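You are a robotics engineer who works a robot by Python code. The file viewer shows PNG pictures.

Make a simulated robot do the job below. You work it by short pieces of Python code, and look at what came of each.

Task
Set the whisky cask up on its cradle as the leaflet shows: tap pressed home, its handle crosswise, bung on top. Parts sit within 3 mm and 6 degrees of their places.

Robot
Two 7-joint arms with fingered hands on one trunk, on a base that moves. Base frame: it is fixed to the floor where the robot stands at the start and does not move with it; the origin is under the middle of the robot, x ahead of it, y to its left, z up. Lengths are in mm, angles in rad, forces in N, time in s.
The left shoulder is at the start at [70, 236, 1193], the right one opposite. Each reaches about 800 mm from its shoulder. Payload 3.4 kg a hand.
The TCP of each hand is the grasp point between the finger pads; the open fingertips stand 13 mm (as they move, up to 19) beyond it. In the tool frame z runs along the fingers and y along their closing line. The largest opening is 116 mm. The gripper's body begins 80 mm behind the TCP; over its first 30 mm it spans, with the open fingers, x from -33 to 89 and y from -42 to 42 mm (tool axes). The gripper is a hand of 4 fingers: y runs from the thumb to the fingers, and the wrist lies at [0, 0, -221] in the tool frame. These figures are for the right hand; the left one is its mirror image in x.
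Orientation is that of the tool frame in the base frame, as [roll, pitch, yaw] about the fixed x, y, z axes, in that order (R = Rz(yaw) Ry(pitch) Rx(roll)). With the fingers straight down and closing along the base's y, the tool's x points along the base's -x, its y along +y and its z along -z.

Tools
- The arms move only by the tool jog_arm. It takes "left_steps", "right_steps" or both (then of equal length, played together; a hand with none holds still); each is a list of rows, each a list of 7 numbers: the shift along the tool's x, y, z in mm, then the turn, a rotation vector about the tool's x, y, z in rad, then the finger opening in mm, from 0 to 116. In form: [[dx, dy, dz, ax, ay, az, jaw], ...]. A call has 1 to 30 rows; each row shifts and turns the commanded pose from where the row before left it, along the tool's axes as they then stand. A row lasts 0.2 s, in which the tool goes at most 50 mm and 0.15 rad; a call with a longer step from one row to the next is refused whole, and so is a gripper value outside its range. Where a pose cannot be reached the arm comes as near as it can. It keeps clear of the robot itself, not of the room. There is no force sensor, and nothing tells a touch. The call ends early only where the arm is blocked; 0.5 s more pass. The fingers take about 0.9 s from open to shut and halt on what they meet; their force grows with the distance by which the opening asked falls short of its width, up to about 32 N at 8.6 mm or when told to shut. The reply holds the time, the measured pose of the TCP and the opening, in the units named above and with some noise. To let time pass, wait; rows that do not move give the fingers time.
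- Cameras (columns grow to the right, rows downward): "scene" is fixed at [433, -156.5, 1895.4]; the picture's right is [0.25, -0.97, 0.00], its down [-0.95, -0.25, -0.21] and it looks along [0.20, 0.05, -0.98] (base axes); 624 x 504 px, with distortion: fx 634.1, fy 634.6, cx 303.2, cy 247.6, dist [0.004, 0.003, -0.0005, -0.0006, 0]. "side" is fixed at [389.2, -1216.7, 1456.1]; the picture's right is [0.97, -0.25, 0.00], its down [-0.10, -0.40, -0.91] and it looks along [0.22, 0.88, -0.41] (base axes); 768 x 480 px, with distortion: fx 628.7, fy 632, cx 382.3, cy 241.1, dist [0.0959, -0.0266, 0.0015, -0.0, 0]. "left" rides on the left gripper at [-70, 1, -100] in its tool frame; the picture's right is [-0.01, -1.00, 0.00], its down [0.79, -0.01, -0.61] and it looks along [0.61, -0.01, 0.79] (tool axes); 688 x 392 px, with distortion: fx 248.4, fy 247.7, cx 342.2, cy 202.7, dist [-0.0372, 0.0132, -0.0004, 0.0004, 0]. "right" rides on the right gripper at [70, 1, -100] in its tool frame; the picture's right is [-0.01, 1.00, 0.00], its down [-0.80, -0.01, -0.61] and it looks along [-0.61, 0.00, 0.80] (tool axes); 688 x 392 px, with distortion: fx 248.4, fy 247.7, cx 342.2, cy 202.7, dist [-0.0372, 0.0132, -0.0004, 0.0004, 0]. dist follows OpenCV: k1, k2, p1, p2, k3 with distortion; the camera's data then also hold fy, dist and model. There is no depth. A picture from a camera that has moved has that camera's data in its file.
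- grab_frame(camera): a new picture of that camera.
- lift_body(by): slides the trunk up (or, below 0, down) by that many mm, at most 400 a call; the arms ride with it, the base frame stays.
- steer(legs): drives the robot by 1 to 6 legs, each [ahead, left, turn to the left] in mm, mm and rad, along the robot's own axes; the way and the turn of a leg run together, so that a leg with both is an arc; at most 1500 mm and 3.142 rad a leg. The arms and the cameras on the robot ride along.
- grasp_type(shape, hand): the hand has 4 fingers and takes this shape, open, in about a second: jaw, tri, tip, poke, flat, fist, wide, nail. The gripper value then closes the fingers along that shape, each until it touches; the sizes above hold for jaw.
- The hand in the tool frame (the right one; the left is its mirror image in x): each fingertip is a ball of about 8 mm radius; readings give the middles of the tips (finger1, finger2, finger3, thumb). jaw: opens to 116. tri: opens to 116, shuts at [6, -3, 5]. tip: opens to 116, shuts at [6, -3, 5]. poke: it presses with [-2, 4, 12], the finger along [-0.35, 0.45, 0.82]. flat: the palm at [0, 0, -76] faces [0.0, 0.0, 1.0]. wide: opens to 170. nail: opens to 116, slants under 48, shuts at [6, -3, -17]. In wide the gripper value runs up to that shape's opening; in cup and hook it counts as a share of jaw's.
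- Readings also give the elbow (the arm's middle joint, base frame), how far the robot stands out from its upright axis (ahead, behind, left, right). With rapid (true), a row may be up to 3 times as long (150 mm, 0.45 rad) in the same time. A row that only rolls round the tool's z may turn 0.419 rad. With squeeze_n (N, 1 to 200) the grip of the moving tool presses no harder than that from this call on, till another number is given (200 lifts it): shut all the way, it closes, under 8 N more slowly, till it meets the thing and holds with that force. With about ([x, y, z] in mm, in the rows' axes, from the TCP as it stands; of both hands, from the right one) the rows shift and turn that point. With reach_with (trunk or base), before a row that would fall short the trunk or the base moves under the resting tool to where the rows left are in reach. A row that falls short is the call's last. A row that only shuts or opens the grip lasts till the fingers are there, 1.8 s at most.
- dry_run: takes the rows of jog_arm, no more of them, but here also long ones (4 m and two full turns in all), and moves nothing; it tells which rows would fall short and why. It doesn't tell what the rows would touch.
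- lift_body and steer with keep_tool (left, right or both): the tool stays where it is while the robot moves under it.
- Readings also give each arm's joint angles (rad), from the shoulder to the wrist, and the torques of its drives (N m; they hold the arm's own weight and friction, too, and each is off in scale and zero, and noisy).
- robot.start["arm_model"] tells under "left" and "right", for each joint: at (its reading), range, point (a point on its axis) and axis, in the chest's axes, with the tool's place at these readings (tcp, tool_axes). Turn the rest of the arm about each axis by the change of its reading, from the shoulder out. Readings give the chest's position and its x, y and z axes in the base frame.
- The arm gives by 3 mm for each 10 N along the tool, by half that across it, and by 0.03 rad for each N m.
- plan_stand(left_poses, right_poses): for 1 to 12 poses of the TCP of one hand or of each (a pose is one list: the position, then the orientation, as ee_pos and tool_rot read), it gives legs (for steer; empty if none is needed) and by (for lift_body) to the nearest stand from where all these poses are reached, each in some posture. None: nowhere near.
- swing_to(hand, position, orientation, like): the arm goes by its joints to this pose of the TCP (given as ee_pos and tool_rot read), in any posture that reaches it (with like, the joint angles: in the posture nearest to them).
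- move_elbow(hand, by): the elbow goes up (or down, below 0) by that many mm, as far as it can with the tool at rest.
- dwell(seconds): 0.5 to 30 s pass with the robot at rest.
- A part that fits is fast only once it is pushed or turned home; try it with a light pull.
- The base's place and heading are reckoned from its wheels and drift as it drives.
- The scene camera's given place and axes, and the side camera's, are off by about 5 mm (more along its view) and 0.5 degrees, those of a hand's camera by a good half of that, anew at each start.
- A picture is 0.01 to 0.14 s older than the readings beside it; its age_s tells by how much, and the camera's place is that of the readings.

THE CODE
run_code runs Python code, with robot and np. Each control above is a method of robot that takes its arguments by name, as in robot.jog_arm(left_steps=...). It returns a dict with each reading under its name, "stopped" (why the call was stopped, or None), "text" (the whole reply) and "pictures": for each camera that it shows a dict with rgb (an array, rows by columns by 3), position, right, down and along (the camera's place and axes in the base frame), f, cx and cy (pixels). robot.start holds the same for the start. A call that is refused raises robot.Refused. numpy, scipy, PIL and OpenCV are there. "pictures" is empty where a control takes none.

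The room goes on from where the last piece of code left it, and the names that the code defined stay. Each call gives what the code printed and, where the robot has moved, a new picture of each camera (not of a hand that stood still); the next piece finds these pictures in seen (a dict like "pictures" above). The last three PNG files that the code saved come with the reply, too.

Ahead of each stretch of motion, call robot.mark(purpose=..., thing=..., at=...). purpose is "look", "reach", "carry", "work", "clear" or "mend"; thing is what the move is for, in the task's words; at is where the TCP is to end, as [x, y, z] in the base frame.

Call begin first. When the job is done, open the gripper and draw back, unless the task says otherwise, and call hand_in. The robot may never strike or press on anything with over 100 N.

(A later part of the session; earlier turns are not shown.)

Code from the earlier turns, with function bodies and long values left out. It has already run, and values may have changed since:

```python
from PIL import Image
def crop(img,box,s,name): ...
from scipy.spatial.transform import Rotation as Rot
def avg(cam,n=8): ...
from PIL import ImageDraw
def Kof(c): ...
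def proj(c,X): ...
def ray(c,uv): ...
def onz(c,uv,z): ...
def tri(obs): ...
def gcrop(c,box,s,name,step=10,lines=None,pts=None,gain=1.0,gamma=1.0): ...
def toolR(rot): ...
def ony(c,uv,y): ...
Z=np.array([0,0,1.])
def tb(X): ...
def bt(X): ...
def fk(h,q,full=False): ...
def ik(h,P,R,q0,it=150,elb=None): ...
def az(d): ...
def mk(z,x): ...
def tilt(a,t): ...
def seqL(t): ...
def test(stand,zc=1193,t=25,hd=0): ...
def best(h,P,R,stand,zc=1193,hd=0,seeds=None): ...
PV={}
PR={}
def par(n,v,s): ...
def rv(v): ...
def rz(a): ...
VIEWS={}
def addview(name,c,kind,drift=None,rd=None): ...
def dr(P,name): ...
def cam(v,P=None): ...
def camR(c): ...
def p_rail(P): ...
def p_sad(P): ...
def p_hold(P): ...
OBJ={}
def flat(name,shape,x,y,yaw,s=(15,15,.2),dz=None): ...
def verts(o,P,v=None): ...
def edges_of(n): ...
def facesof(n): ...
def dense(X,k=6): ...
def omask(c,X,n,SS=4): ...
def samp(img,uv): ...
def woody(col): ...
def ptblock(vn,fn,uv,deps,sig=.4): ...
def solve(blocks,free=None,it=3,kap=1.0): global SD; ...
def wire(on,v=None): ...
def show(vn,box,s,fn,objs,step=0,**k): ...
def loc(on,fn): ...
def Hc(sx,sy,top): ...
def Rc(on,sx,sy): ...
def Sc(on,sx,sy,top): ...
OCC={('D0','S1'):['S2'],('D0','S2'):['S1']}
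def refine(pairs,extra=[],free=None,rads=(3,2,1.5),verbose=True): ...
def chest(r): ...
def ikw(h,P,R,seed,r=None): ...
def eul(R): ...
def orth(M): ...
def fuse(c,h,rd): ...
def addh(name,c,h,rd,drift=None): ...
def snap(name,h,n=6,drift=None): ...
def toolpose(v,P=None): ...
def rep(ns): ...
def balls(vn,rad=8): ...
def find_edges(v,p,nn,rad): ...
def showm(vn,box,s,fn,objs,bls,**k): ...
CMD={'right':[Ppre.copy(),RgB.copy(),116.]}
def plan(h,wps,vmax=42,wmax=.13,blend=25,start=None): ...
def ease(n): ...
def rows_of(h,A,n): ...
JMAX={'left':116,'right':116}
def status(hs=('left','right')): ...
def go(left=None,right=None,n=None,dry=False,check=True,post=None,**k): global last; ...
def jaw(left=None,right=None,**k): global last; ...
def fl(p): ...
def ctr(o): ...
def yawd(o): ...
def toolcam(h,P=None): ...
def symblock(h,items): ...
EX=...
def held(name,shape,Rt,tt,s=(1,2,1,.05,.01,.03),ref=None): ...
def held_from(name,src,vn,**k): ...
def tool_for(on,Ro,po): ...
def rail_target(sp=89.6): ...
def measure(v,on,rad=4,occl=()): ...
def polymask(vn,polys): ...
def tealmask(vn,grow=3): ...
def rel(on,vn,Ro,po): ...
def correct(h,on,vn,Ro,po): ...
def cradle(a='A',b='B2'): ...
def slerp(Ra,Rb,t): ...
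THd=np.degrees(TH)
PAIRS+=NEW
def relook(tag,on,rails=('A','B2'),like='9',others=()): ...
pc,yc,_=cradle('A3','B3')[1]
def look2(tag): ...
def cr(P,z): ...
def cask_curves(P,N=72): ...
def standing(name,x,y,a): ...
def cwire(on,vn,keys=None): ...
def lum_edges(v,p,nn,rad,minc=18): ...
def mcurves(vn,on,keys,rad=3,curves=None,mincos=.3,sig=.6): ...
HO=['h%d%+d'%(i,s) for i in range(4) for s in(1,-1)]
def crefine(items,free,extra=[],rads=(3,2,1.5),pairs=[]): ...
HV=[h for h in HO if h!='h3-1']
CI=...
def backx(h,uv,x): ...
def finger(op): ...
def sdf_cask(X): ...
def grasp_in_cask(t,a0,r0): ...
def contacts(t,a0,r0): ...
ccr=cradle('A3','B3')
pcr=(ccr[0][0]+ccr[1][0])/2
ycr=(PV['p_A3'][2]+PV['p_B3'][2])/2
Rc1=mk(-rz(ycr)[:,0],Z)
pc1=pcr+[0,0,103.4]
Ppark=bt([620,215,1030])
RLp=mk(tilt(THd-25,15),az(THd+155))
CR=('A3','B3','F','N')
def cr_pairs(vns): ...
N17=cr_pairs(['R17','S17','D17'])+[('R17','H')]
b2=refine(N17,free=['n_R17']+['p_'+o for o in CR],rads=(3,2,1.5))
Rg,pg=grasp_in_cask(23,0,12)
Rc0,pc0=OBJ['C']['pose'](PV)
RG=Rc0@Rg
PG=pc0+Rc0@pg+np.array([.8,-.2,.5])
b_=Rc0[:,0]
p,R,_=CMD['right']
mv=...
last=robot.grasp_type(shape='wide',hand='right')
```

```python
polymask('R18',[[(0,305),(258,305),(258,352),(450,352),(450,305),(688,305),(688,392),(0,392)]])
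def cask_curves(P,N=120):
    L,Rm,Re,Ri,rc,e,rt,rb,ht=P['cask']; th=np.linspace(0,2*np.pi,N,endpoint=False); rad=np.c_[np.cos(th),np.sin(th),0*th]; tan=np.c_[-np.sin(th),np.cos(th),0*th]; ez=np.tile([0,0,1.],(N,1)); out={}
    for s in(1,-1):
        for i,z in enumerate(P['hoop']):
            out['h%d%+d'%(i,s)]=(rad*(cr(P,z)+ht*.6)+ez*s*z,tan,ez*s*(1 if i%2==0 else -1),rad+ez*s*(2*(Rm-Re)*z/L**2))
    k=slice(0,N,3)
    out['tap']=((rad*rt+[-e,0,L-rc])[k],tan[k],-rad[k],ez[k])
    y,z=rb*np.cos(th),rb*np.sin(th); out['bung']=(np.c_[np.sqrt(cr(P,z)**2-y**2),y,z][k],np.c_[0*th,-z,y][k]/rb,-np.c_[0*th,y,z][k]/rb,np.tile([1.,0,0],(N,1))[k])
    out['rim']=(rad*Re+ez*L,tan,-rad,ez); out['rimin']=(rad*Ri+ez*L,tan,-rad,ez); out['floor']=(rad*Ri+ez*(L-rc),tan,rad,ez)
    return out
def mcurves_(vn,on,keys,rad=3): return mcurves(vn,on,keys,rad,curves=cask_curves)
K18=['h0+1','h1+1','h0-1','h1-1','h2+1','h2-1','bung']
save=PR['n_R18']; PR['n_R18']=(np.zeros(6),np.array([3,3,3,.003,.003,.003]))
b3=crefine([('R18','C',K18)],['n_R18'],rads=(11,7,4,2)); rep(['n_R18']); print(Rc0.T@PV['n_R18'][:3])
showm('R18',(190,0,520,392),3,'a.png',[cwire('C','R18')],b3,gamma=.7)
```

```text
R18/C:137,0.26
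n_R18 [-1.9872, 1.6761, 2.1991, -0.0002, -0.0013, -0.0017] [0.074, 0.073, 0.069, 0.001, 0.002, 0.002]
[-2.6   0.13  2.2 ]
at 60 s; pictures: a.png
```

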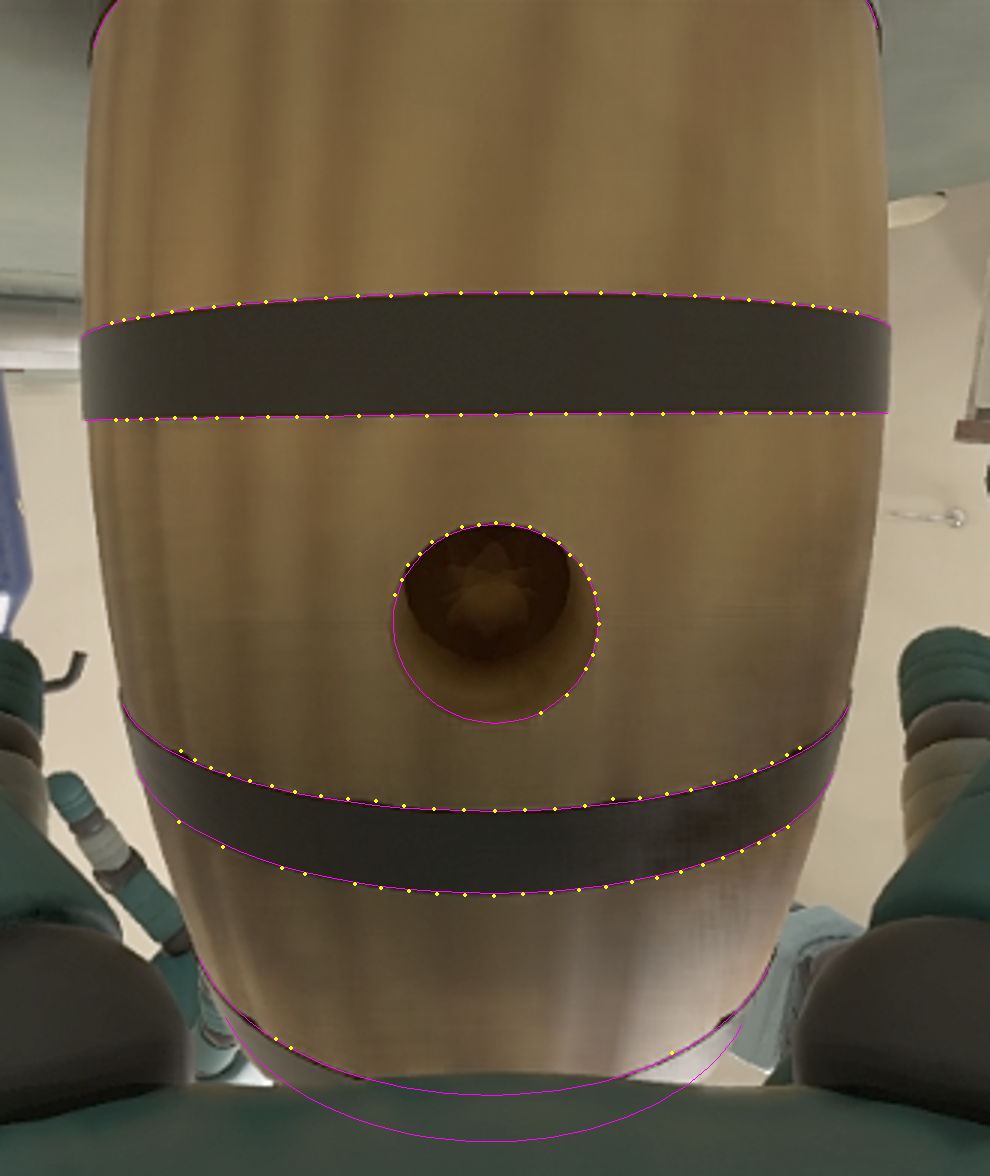

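```python
PR['n_R18']=save
snap('L18','left'); tealmask('L18',2); polymask('L18',[[(460,130),(560,130),(560,392),(440,392)]])
CI2=CI+[('R18','C',K18),('L18','C',HV+['tap','rim'])]
bl=[b for b in (mcurves(vn,on,keys,3) for vn,on,keys in CI2) if b]+[b for b in (measure(VIEWS[v],o,1.5,OCC.get((v,o),())) for v,o in PAIRS+N17) if b]
solve(bl+EX,None,it=5,kap=3)
b3=crefine(CI2,None,EX,rads=(2,1.5),pairs=PAIRS+N17); rep(['p_C','cask','hoop','c_left','c_right','c_scene','c_side','z0','rail','sad','p_F','p_N','p_A3','p_B3','p_H']+[n for n in SD if n.startswith('n_')])
```

```text
S0/C:238,0.13 D0/C:441,0.20 R1/C:130,0.07 L1/C:196,0.12 R6/C:27,0.11 R0/C:108,0.08 R18/C:137,0.18 L18/C:234,0.08 S0/A:81,0.18 S0/B:83,0.10 S0/H:111,0.26 S0/S1:80,0.09 S0/S2:76,0.09 D0/A:75,0.09 D0/B:83,0.06 D0/H:99,0.12 D0/S1:45,0.16 D0/S2:42,0.15 R0/B:73,0.11 R0/H:84,0.12 R1/A:78,0.11 R1/B:94,0.10 R1/H:160,0.18 L1/A:100,0.23 L1/H:106,0.19 R1/S1:88,0.18 R2/B:142,0.24 R2/H:100,0.14 R3/B:231,0.15 R3/H:76,0.10 L3/S1:171,0.10 L3/S2:223,0.20 R4/B:253,0.13 L4/S1:322,0.20 L4/S2:372,0.14 R6/A:143,0.09 R6/H:56,0.12 R6/Bh:289,0.13 S6/Bh:43,0.15 D6/Bh:42,0.10 S6/A:81,0.20 R7/A:181,0.07 R7/Bh:286,0.16 R8/A:151,0.07 R8/B2:280,0.13 L9/A:15,0.27 L9/B2:182,0.23 L9/S2h:331,0.14 R9/A:79,0.15 R9/B2:127,0.11 R9/S2h:30,0.36 S9/A:46,0.23 S9/B2:107,0.14 S9/S2h:18,0.10 D9/A:61,0.12 D9/B2:72,0.15 D9/S2h:17,0.21 R9/H:71,0.14 R9/S1:131,0.18 R17/A3:55,0.13 R17/B3:75,0.12 R17/F:82,0.11 R17/N:84,0.13 S17/A3:52,0.18 S17/B3:88,0.18 S17/F:70,0.13 S17/N:70,0.07 D17/A3:26,0.10 D17/B3:40,0.14 D17/F:31,0.13 D17/N:30,0.10 R17/H:71,0.14
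p_C [564.5263, 185.4525, -0.6454] [0.247, 0.22, 0.002]
cask [74.8522, 58.0033, 48.988, 43.5, 8.0556, 27.7657, 5.9092, 9.663, 0.1665] [0.15, 0.114, 0.1, 2.0, 0.199, 0.099, 0.058, 0.045, 0.169]
hoop [19.0126, 29.1085, 61.012, 71.0206] [0.054, 0.079, 0.099, 0.129]
c_left [0.4232, -0.2349, 1.6311, -0.0142, -0.0011, -0.0003] [0.157, 0.372, 0.428, 0.001, 0.001, 0.001]
c_right [-2.5907, 1.2272, 6.1269, -0.0021, 0.0013, 0.0029] [0.129, 0.331, 0.308, 0.001, 0.001, 0.001]
c_scene [-3.2934, -8.4078, -8.7136, 0.0062, -0.0055, -0.0048] [1.526, 1.495, 0.737, 0.001, 0.001, 0.001]
c_side [-0.2928, 0.3657, -3.4529, -0.0002, -0.0011, -0.0005] [1.126, 1.236, 1.252, 0.001, 0.001, 0.001]
z0 [800.9345] [0.421]
rail [74.6896, 29.3986, 5.7769, 39.9687, 6.4255, 15.1558, 5.875, 1.4527] [0.102, 0.073, 0.161, 0.102, 0.025, 0.052, 0.021, 0.094]
sad [69.8462, 29.373, 55.8233, 69.3198, 44.7948, 47.199, 44.6694, 6.1004, 14.6509, 5.9574, 1.3043] [0.142, 0.41, 0.111, 0.159, 0.112, 0.125, 0.149, 0.133, 0.2, 0.023, 0.392]
p_F [711.5157, -9.1881, -1.29] [0.221, 0.316, 0.002]
p_N [634.7212, -30.3105, -1.288] [0.228, 0.286, 0.002]
p_A3 [660.8138, 23.655, 0.2714] [0.291, 0.269, 0.004]
p_B3 [685.5586, -63.147, 0.2739] [0.242, 0.219, 0.003]
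p_H [660.6147, -336.7313, -1.2881] [0.217, 0.263, 0.001]
n_R1 [-0.7272, 0.2206, 0.6015, -0.0008, 0.001, -0.0003] [0.301, 0.268, 0.226, 0.001, 0.001, 0.001]
n_L1 [0.3668, -0.5314, 0.0884, -0.001, -0.0007, -0.0001] [0.309, 0.265, 0.31, 0.001, 0.001, 0.001]
n_R6 [-0.1491, 0.8485, -0.37, 0.0001, -0.0001, -0.0002] [0.209, 0.179, 0.189, 0.001, 0.001, 0.001]
n_R0 [0.0167, -0.0086, 0.3186, 0.0004, -0.0002, -0.0] [0.448, 0.448, 0.327, 0.001, 0.001, 0.001]
n_R18 [-0.4276, 0.3566, 0.7112, -0.0002, -0.0007, -0.0002] [0.321, 0.287, 0.288, 0.001, 0.001, 0.001]
n_L18 [0.1112, 0.011, -0.1848, 0.0005, -0.0007, 0.0001] [0.327, 0.325, 0.329, 0.001, 0.001, 0.001]
n_R2 [0.739, 0.053, -0.1307, 0.0001, -0.0005, 0.0] [0.27, 0.298, 0.269, 0.001, 0.001, 0.001]
n_R3 [0.5734, 0.0225, 0.1323, -0.0002, -0.0004, -0.0002] [0.226, 0.289, 0.235, 0.001, 0.001, 0.001]
n_L3 [-0.0246, 0.4039, -0.428, -0.0002, -0.0001, 0.0003] [0.262, 0.276, 0.284, 0.001, 0.001, 0.001]
n_R4 [-0.4366, 0.3136, -0.557, -0.0, 0.0002, 0.0002] [0.224, 0.312, 0.238, 0.001, 0.001, 0.001]
n_L4 [-0.3548, -0.819, 0.0224, -0.0005, 0.0015, 0.0003] [0.262, 0.278, 0.248, 0.001, 0.001, 0.001]
n_R7 [0.1927, -0.2845, -0.1498, -0.0002, 0.0002, -0.0002] [0.222, 0.207, 0.229, 0.001, 0.001, 0.001]
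n_R8 [0.2904, -0.2345, -0.3411, 0.0001, 0.0004, 0.0006] [0.206, 0.169, 0.188, 0.001, 0.001, 0.001]
n_L9 [0.8203, -0.162, -0.0704, 0.0005, -0.0004, -0.0008] [0.209, 0.308, 0.269, 0.001, 0.001, 0.001]
n_R9 [-0.7977, -0.1605, 0.4802, 0.0007, 0.0009, 0.0005] [0.275, 0.243, 0.251, 0.001, 0.001, 0.001]
n_R17 [-0.2982, -0.1907, -0.1445, -0.0002, -0.0002, 0.0] [0.282, 0.305, 0.275, 0.001, 0.001, 0.001]
at 60 s; pictures: none, as the robot has not moved
```

```python
go(right=[(CMD['right'][0],CMD['right'][1],122)],n=3,post={'right':90},check=False)
print(last['right_fingertips'])
snap('R19','right'); tealmask('R19',2); FM=[[(0,290),(258,290),(258,352),(450,352),(450,290),(688,290),(688,392),(0,392)],[(0,120),(225,120),(245,300),(0,300)],[(688,120),(478,120),(455,300),(688,300)]]; polymask('R19',FM)
def heldc(name,src,vn,s=(2,2,2,.04,.04,.04)):
    R,p=toolpose(vn); Ro,po=OBJ[src]['pose'](PV,VIEWS[vn]); Rt,tt=R.T@Ro,R.T@(po-p); par('h_'+name,np.zeros(6),s); hand=VIEWS[vn]['kind']
    def inhand(P): k=P['h_'+name]; return Rt@rv(k[3:]),tt+Rt@k[:3]
    def pose(P,v=None):
        vv=v if (v is not None and v.get('kind')==hand) else VIEWS[(v or {}).get('with_'+hand,vn)]
        R,p=toolpose(vv,P); a,b=inhand(P); return R@a,p+R@b
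    OBJ[name]=dict(deps=['h_'+name]+[d for d in OBJ[src]['deps'] if d[:2] not in('p_','h_') and d!='z0'],pose=pose,inhand=inhand)
heldc('Ch','C','R18')
b3=crefine([('R19','Ch',K18)],['h_Ch'],rads=(9,5,3,2)); rep(['h_Ch'])
showm('R19',(100,0,600,392),2.5,'a.png',[cwire('Ch','R19')],b3,gamma=.7)
```

```text
t 63.3 stopped None
right pos [573.6 179.  878.9] tb [600.64  17.11 878.9 ] dev [-1.31  0.8   0.65] rot [0.0006, -0.0022, 0.0007] grip 102.8 q [0.934, -0.112, -1.262, 0.824, -1.08, 1.26, -0.072] tq [11.72, -4.68, 4.14, 3.87, 0.82, -0.16, 0.09]
[[19.0, 61.0, 4.1], [-19.6, 63.0, 3.7], [-19.6, -60.9, 3.5], [19.0, -58.7, 5.0]]
R19/Ch:140,0.18
h_Ch [-0.9668, 0.9513, 0.422, -0.0002, 0.0038, -0.0012] [0.063, 0.113, 0.098, 0.001, 0.002, 0.002]
at 63 s; pictures: scene, right, side, a.png
```

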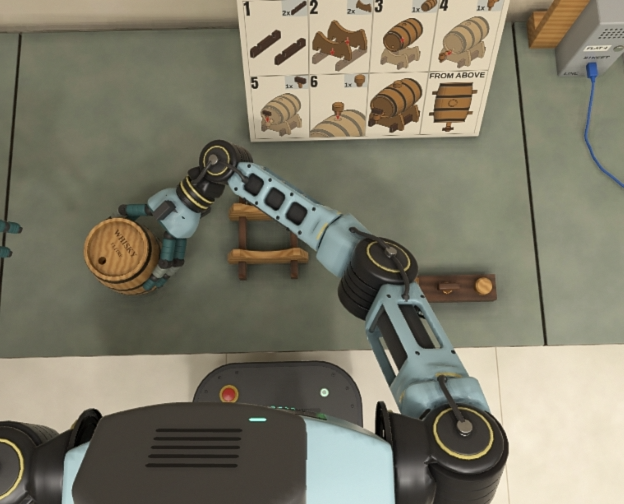

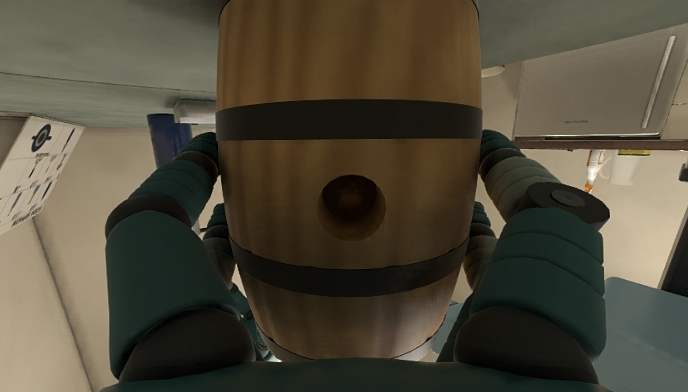

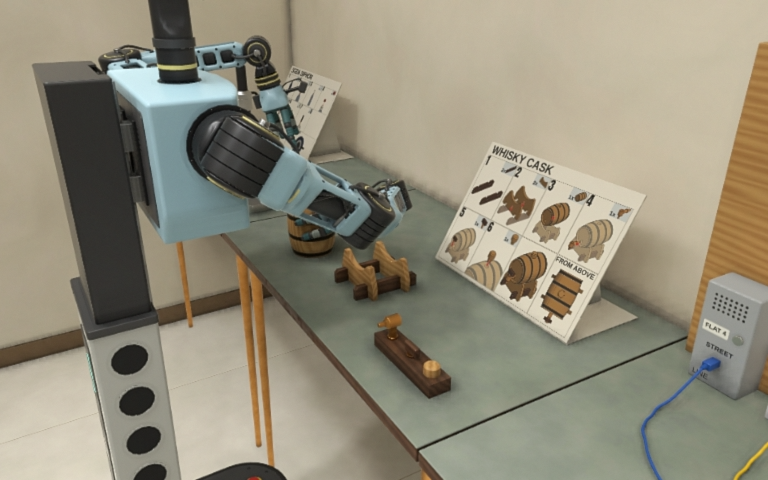

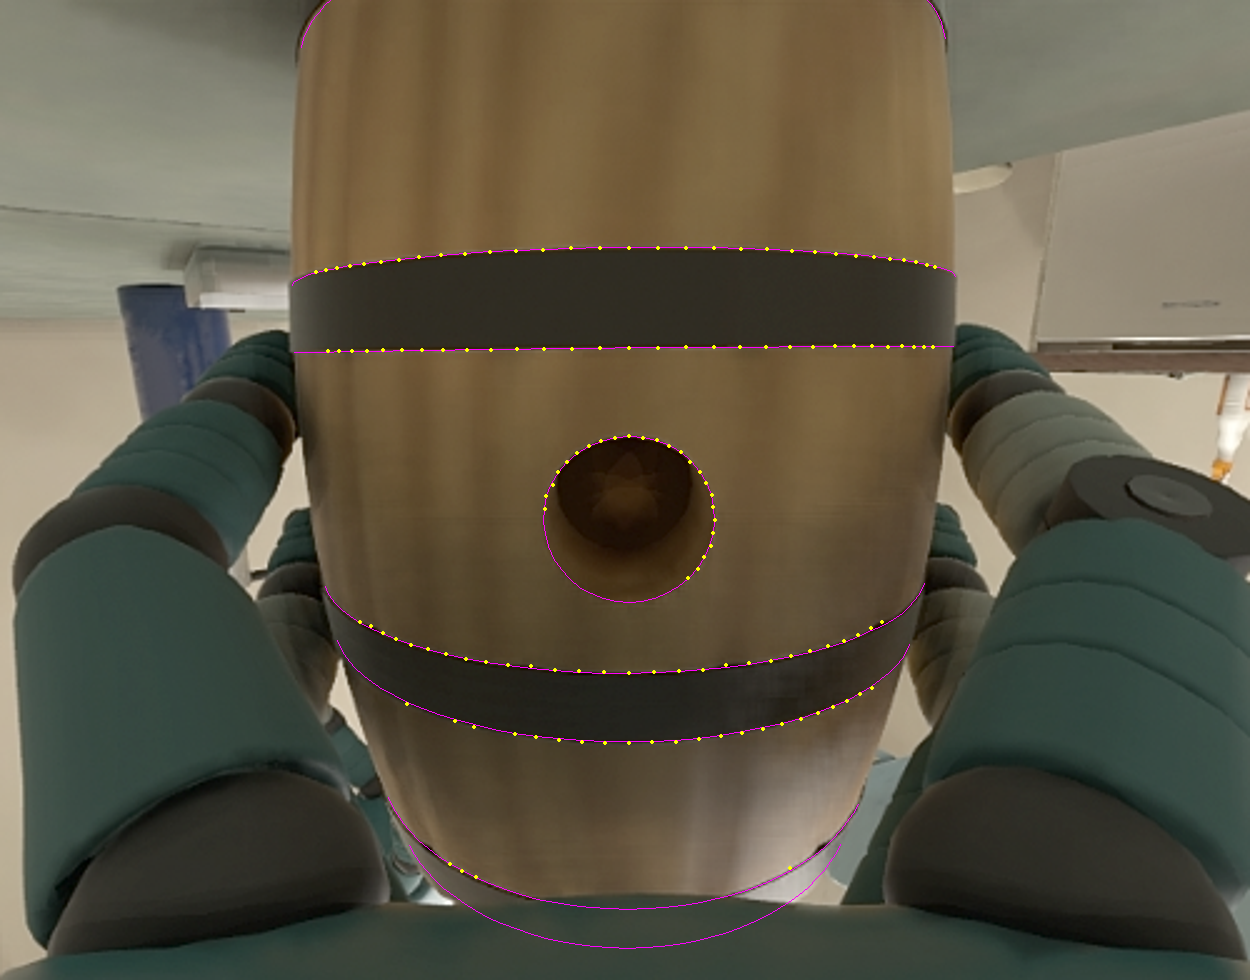

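```python
pF,pN=ctr('F'),ctr('N'); pcr=(pF+pN)/2; ycr=np.arctan2(*(pF-pN)[1::-1]); print(pcr,ycr)
Rc1=mk(-rz(ycr)[:,0],Z); pc1=pcr+[0,0,103.4]
pT,RT=tool_for('Ch',Rc1,pc1)
robot.mark(purpose='carry',thing='cask',at=fl(pT))
p,R,j=CMD['right']
go(right=[(p+[0,0,22],R,j)],vmax=12)
print(last['right_fingertips'])
snap('R20','right'); tealmask('R20',2); polymask('R20',FM)
b3=crefine([('R20','Ch',K18)],['h_Ch'],rads=(9,5,3,2)); rep(['h_Ch'])
```

```text
[673.12 -19.75 800.93] 0.26841359576281315
t 65.4 stopped None
right pos [573.5 179.4 899.2] tb [600.65  17.52 899.2 ] dev [-1.41  1.2  -1.05] rot [0.0003, -0.0032, -0.0032] grip 102.9 q [0.953, -0.07, -1.258, 0.925, -1.08, 1.246, 0.003] tq [12.86, -5.33, 6.32, 5.1, 1.85, -0.08, 0.05]
[[18.4, 59.7, 3.7], [-19.2, 62.0, 4.1], [-19.6, -60.9, 3.5], [19.0, -58.7, 5.0]]
R20/Ch:139,0.22
h_Ch [-1.0592, 0.9797, 0.2608, -0.0015, 0.008, -0.0018] [0.061, 0.114, 0.1, 0.001, 0.002, 0.002]
at 65 s; pictures: scene, right, side
```

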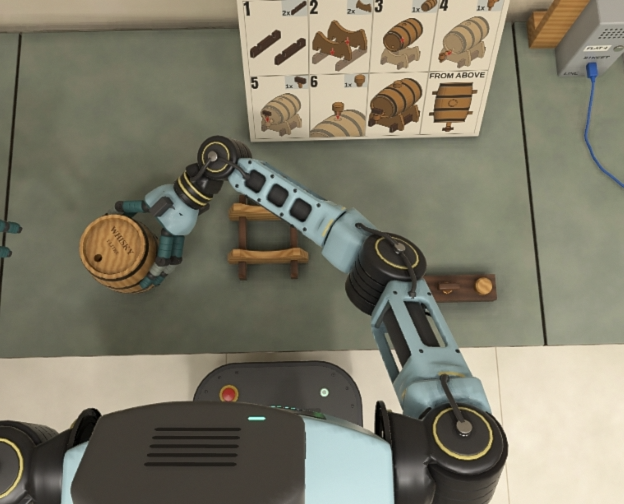

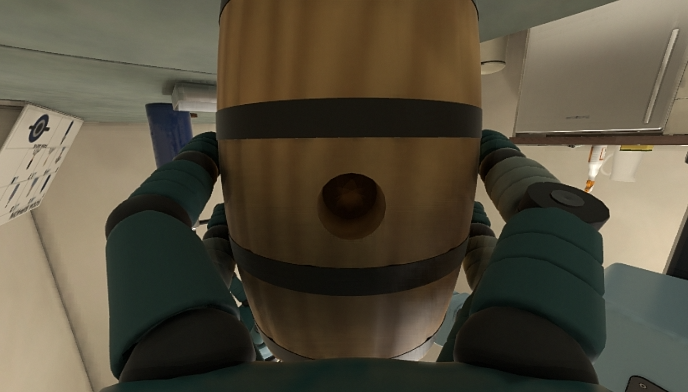

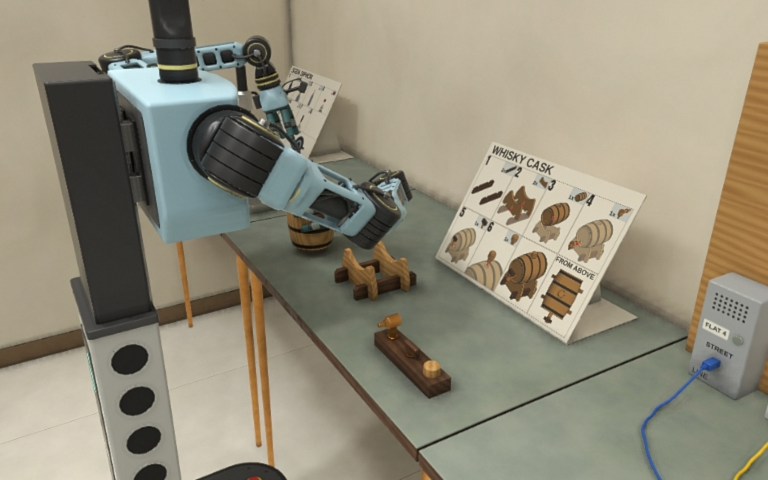

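```python
pT,RT=tool_for('Ch',Rc1,pc1); p,R,j=CMD['right']
w=[(np.array([p[0],p[1],975])+(pT-p)*[.08,.08,0],slerp(R,RT,.15),j),(np.array([pT[0],pT[1],1005])+(p-pT)*[.12,.12,0],slerp(R,RT,.93),j),(pT+[1,0,60],RT,j),(pT+[1.2,0,19],RT,j)]
A,n=plan('right',w,vmax=34,wmax=.11,blend=22); a,b=OBJ['Ch']['inhand'](PV)
crp=np.concatenate([np.concatenate(wire(o)) for o in CR]); mn=[]
for x in A[::20]:
    R_=Rot.from_quat(x[3:7]).as_matrix(); mn.append(sdf_cask((crp-(x[:3]+R_@b))@(R_@a)).min())
print(n,np.round(mn))
if min(mn)>10: go(right=w,vmax=34,wmax=.11,blend=22)
snap('R21','right'); tealmask('R21',2); polymask('R21',FM); snap('S21','scene'); snap('D21','side')
for n_ in('S21','D21'): VIEWS[n_]['with_right']='R21'
b3=crefine([('R21','Ch',K18)],['h_Ch'],rads=(9,5,3,2)); rep(['h_Ch'])
rel('Ch','R21',Rc1,pc1)
show('S21',(205,170,335,300),8,'a.png',[cwire('Ch','S21')]+list(CR),gamma=.7)
show('D21',(320,190,435,305),9,'b.png',[cwire('Ch','D21')]+list(CR),gamma=.7)
```

```text
24 [102. 100.  98.  96.  96.  96.  96.  96.  95.  93.  90.  86.  82.  79.  75.  72.  69.  66.  63.  60.  58.  55.  53.  51.  50.  49.  48.  47.  47.
  48.  49.  49.  47.  45.  43.  41.  40.  39.  39.  40.  41.  42.  44.  47.  49.  51.  54.  56.  59.  62.  63.  63.  60.  55.  50.  45.  37.  29.
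  21.  13.]
t 70.7 stopped None
right pos [669.6 -19.6 933.7] tb [ 639.31 -200.06  933.7 ] dev [-0.96  0.17 -0.32] rot [0.0022, 0.0037, -0.0006] grip 103.0 q [1.607, 0.391, -1.773, 2.107, -2.044, 1.463, 0.223] tq [11.84, -0.75, 8.0, -0.32, -0.75, 0.22, 0.04]
R21/Ch:159,0.21
h_Ch [-2.3292, 1.0386, 0.3288, 0.0004, 0.0377, -0.0061] [0.055, 0.092, 0.076, 0.001, 0.002, 0.002]
Ch offset (u,v,z) [ 0.4   0.8  17.67] rot [0.0087, 0.0324, 0.0002]
at 71 s; pictures: scene, right, side, a.png, b.png
```

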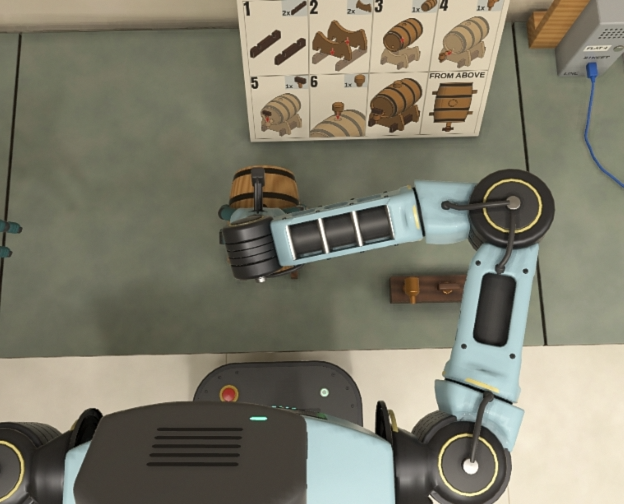

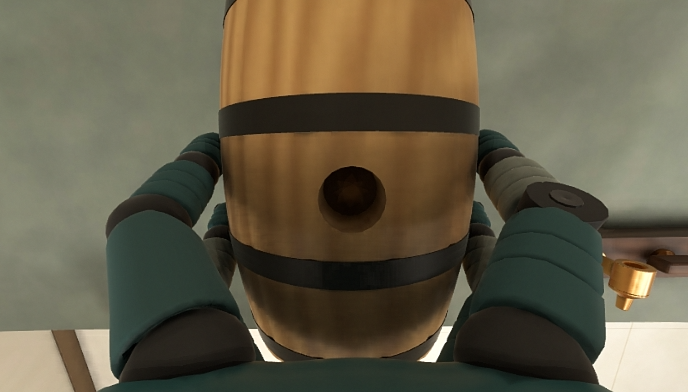

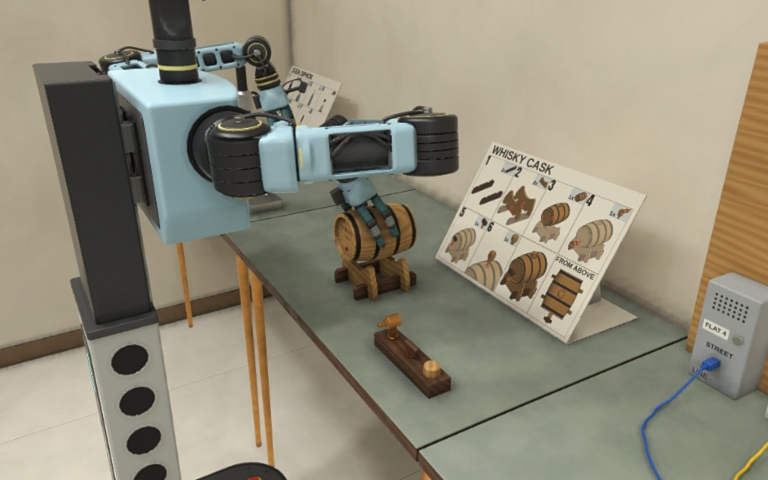

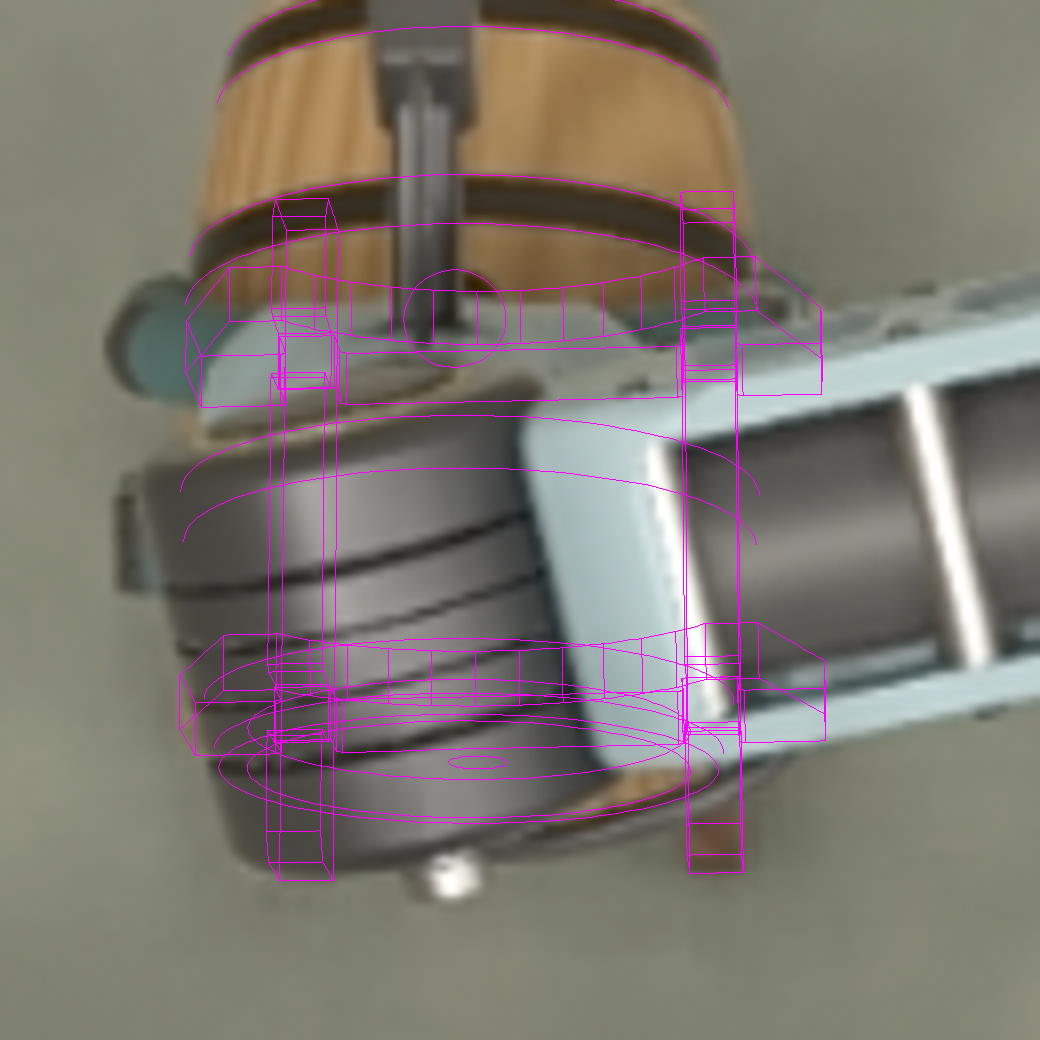

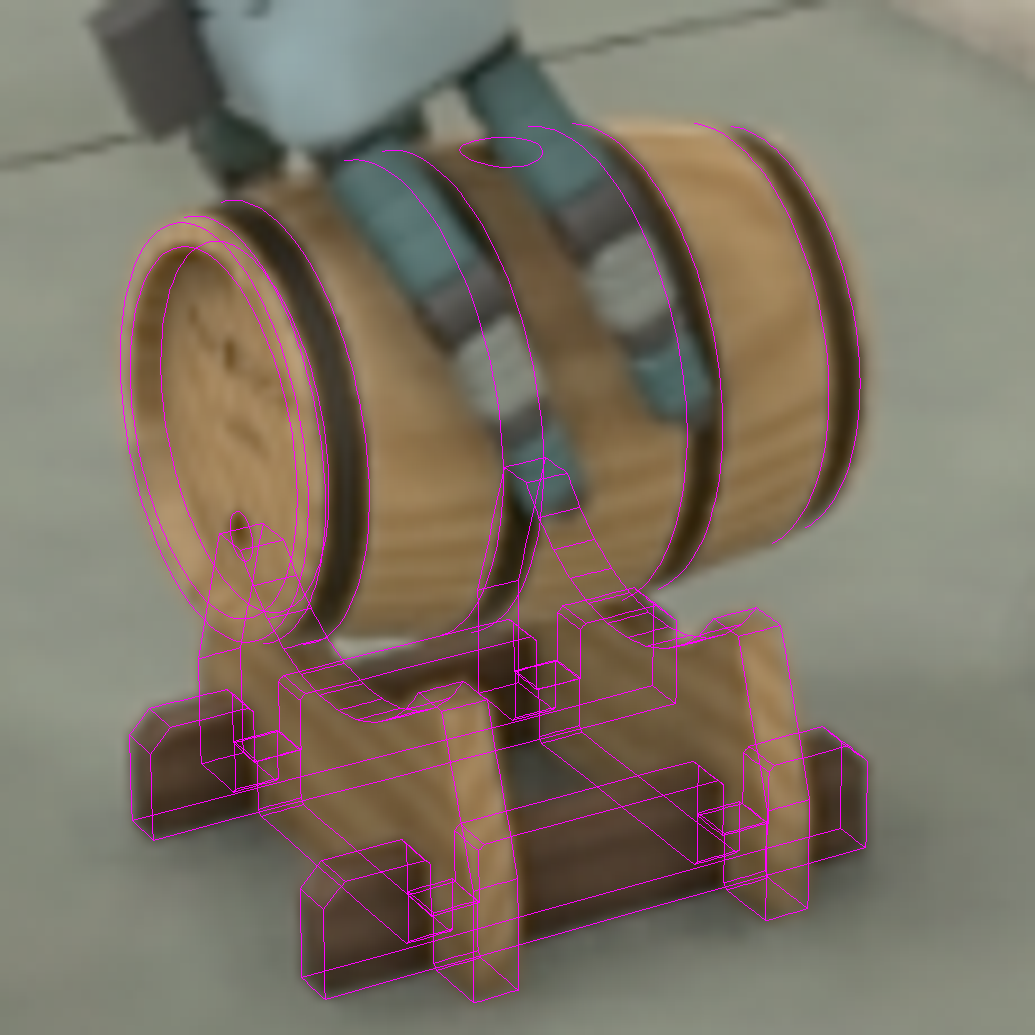

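```python
polymask('D21',[[(345,190),(385,190),(402,238),(380,252)]]); polymask('S21',[[(215,205),(340,195),(340,300),(215,300)],[(249,160),(267,160),(267,210),(249,210)]])
b3=crefine([('R21','Ch',K18),('D21','Ch',HO+['rim']),('S21','Ch',HO)],['h_Ch','n_R21'],rads=(3,2,1.5)); rep(['h_Ch','n_R21'])
rel('Ch','R21',Rc1,pc1)
p,R=correct('right','Ch','R21',Rc1,pc1+[0,0,8]); j=CMD['right'][2]
go(right=[(p,R,j),(p-[0,0,9.5],R,j)],vmax=6,blend=2)
snap('R22','right'); tealmask('R22',2); polymask('R22',FM); snap('S22','scene'); snap('D22','side')
for n_ in('S22','D22'): VIEWS[n_]['with_right']='R22'; VIEWS[n_]['mask']=VIEWS[n_[0]+'21']['mask']|np.roll(VIEWS[n_[0]+'21']['mask'],7 if n_[0]=='D' else 0,0)
b3=crefine([('R22','Ch',K18)],['h_Ch'],rads=(9,5,3,2))
b3=crefine([('R22','Ch',K18),('D22','Ch',HO+['rim']),('S22','Ch',HO)],['h_Ch','n_R22'],rads=(3,2,1.5)); rep(['h_Ch','n_R22'])
rel('Ch','R22',Rc1,pc1)
showm('D22',(320,190,435,305),9,'b.png',[cwire('Ch','D22')]+list(CR),b3,gamma=.7)
```

```text
R21/Ch:159,0.22 D21/Ch:298,0.18 S21/Ch:117,0.14
h_Ch [-2.3411, 1.0092, 0.3752, 0.0001, 0.0387, -0.0056] [0.055, 0.097, 0.072, 0.001, 0.001, 0.002]
n_R21 [0.0883, -0.126, 0.2324, -0.0001, 0.0005, -0.0002] [0.108, 0.222, 0.236, 0.001, 0.001, 0.001]
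Ch offset (u,v,z) [ 0.39  0.62 17.88] rot [0.0082, 0.0338, -0.0001]
t 72.1 stopped None
right pos [667.9 -21.7 916.4] tb [ 637.11 -201.62  916.4 ] dev [-2.05 -1.2   1.89] rot [0.0013, -0.0018, -0.0013] grip 103.0 q [1.581, 0.37, -1.824, 2.107, -2.129, 1.457, 0.269] tq [10.18, -0.66, 6.34, 0.04, -0.39, -0.07, 0.01]
R22/Ch:160,0.23
R22/Ch:160,0.23 D22/Ch:278,0.18 S22/Ch:89,0.12
h_Ch [-2.278, 1.0375, 0.3699, 0.0001, 0.0406, -0.007] [0.055, 0.094, 0.071, 0.001, 0.001, 0.002]
n_R22 [0.4925, 0.2064, 0.1765, -0.0001, 0.0003, -0.0001] [0.114, 0.243, 0.252, 0.001, 0.001, 0.001]
Ch offset (u,v,z) [-0.11 -0.07  0.61] rot [-0.0015, -0.0018, -0.0008]
at 72 s; pictures: scene, right, side, b.png
```

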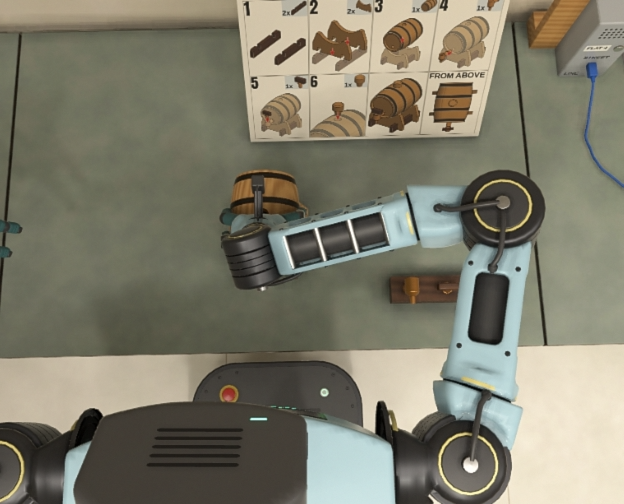

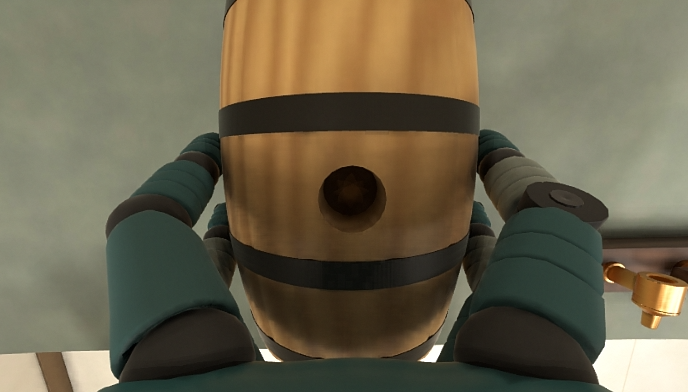

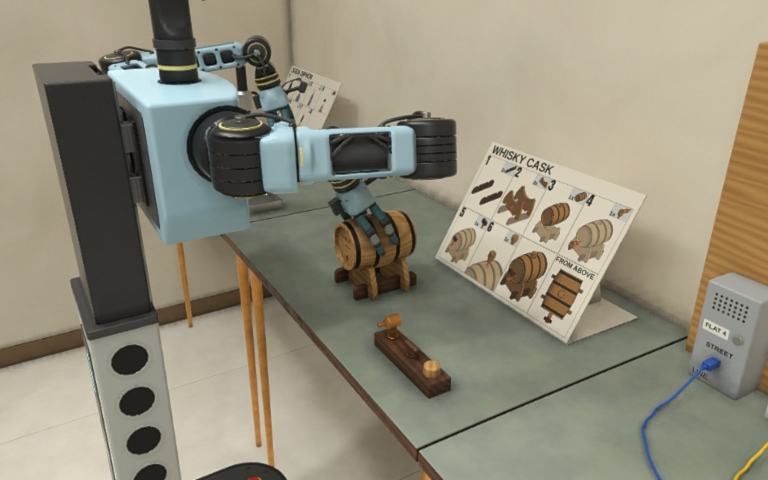

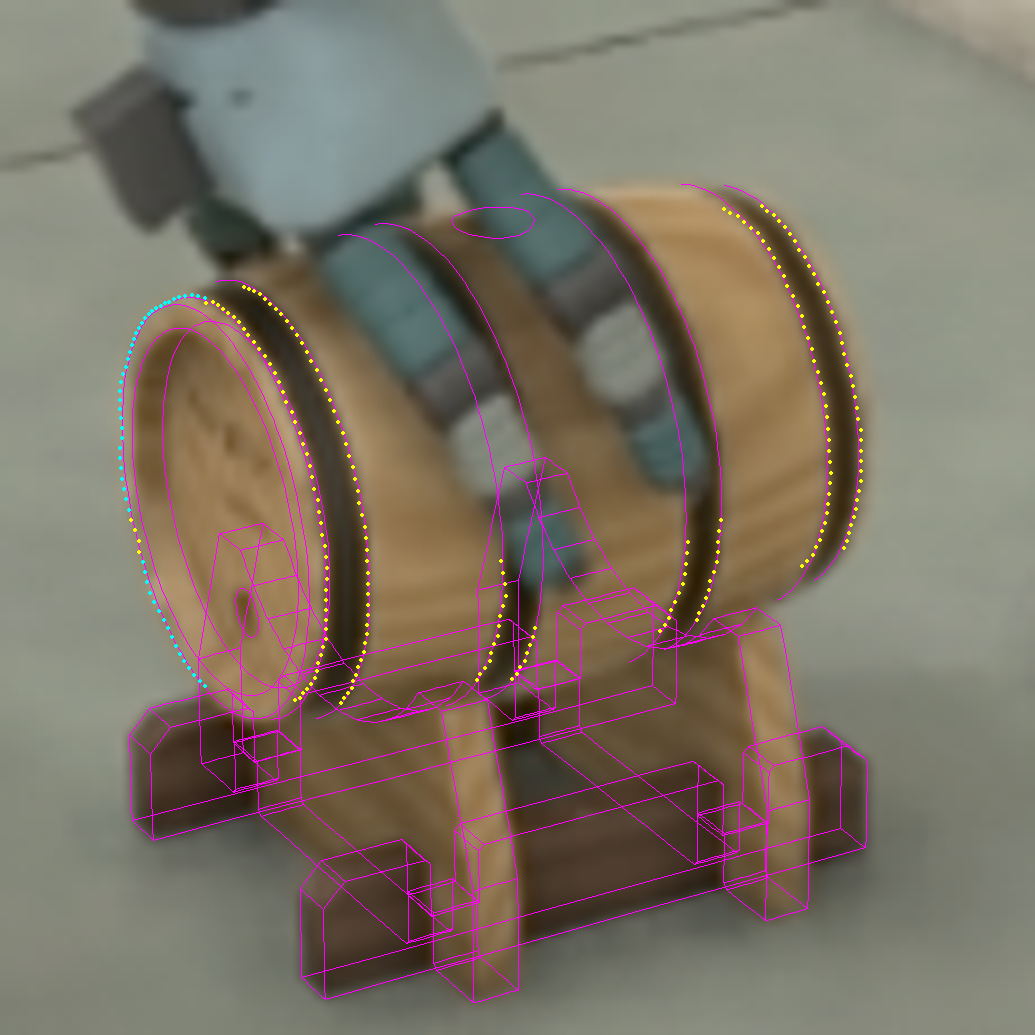

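```python
def sheet(items,fn,cols=3,size=430,gamma=.7):
    ims=[]
    for vn,X,half,lines in items:
        c=cam(vn); q=proj(c,X)[0]; dep=(X-c['position'])@c['R'][2]; hh=int(np.ceil(half*c['f']/dep)); box=(int(q[0]-hh),int(q[1]-hh),int(q[0]-hh)+2*hh,int(q[1]-hh)+2*hh)
        im=gcrop(c,box,size/(2*hh),'/tmp/t.jpg',0,lines=lines,gamma=gamma); ImageDraw.Draw(im).text((4,4),'%s %s x%.2f'%(vn,box[:2],size/(2*hh)),fill=(255,255,0)); ims.append(im)
    W=Image.new('RGB',(cols*size,-(-len(ims)//cols)*size))
    for i,im in enumerate(ims): W.paste(im,((i%cols)*size,(i//cols)*size))
    W.save(fn)
RH,pH=OBJ['H']['pose'](PV); HT=PV['hold'][1]; print(PV['hold'])
Xt=pH+RH@[-58,0,HT+22]
sheet([(vn,Xt,38,None) for vn in('R1','R2','R6','R7','R9','R21','D0','S0','L1')],'a.png')
Xh=pH+RH@[0,0,HT+10]
sheet([(vn,Xh,28,None) for vn in('R1','R2','R3','R6','R9','R0','D0','S0','L1')],'b.png')
```

```text
[89.48 25.74 21.88]
at 72 s; pictures: a.png, b.png
```

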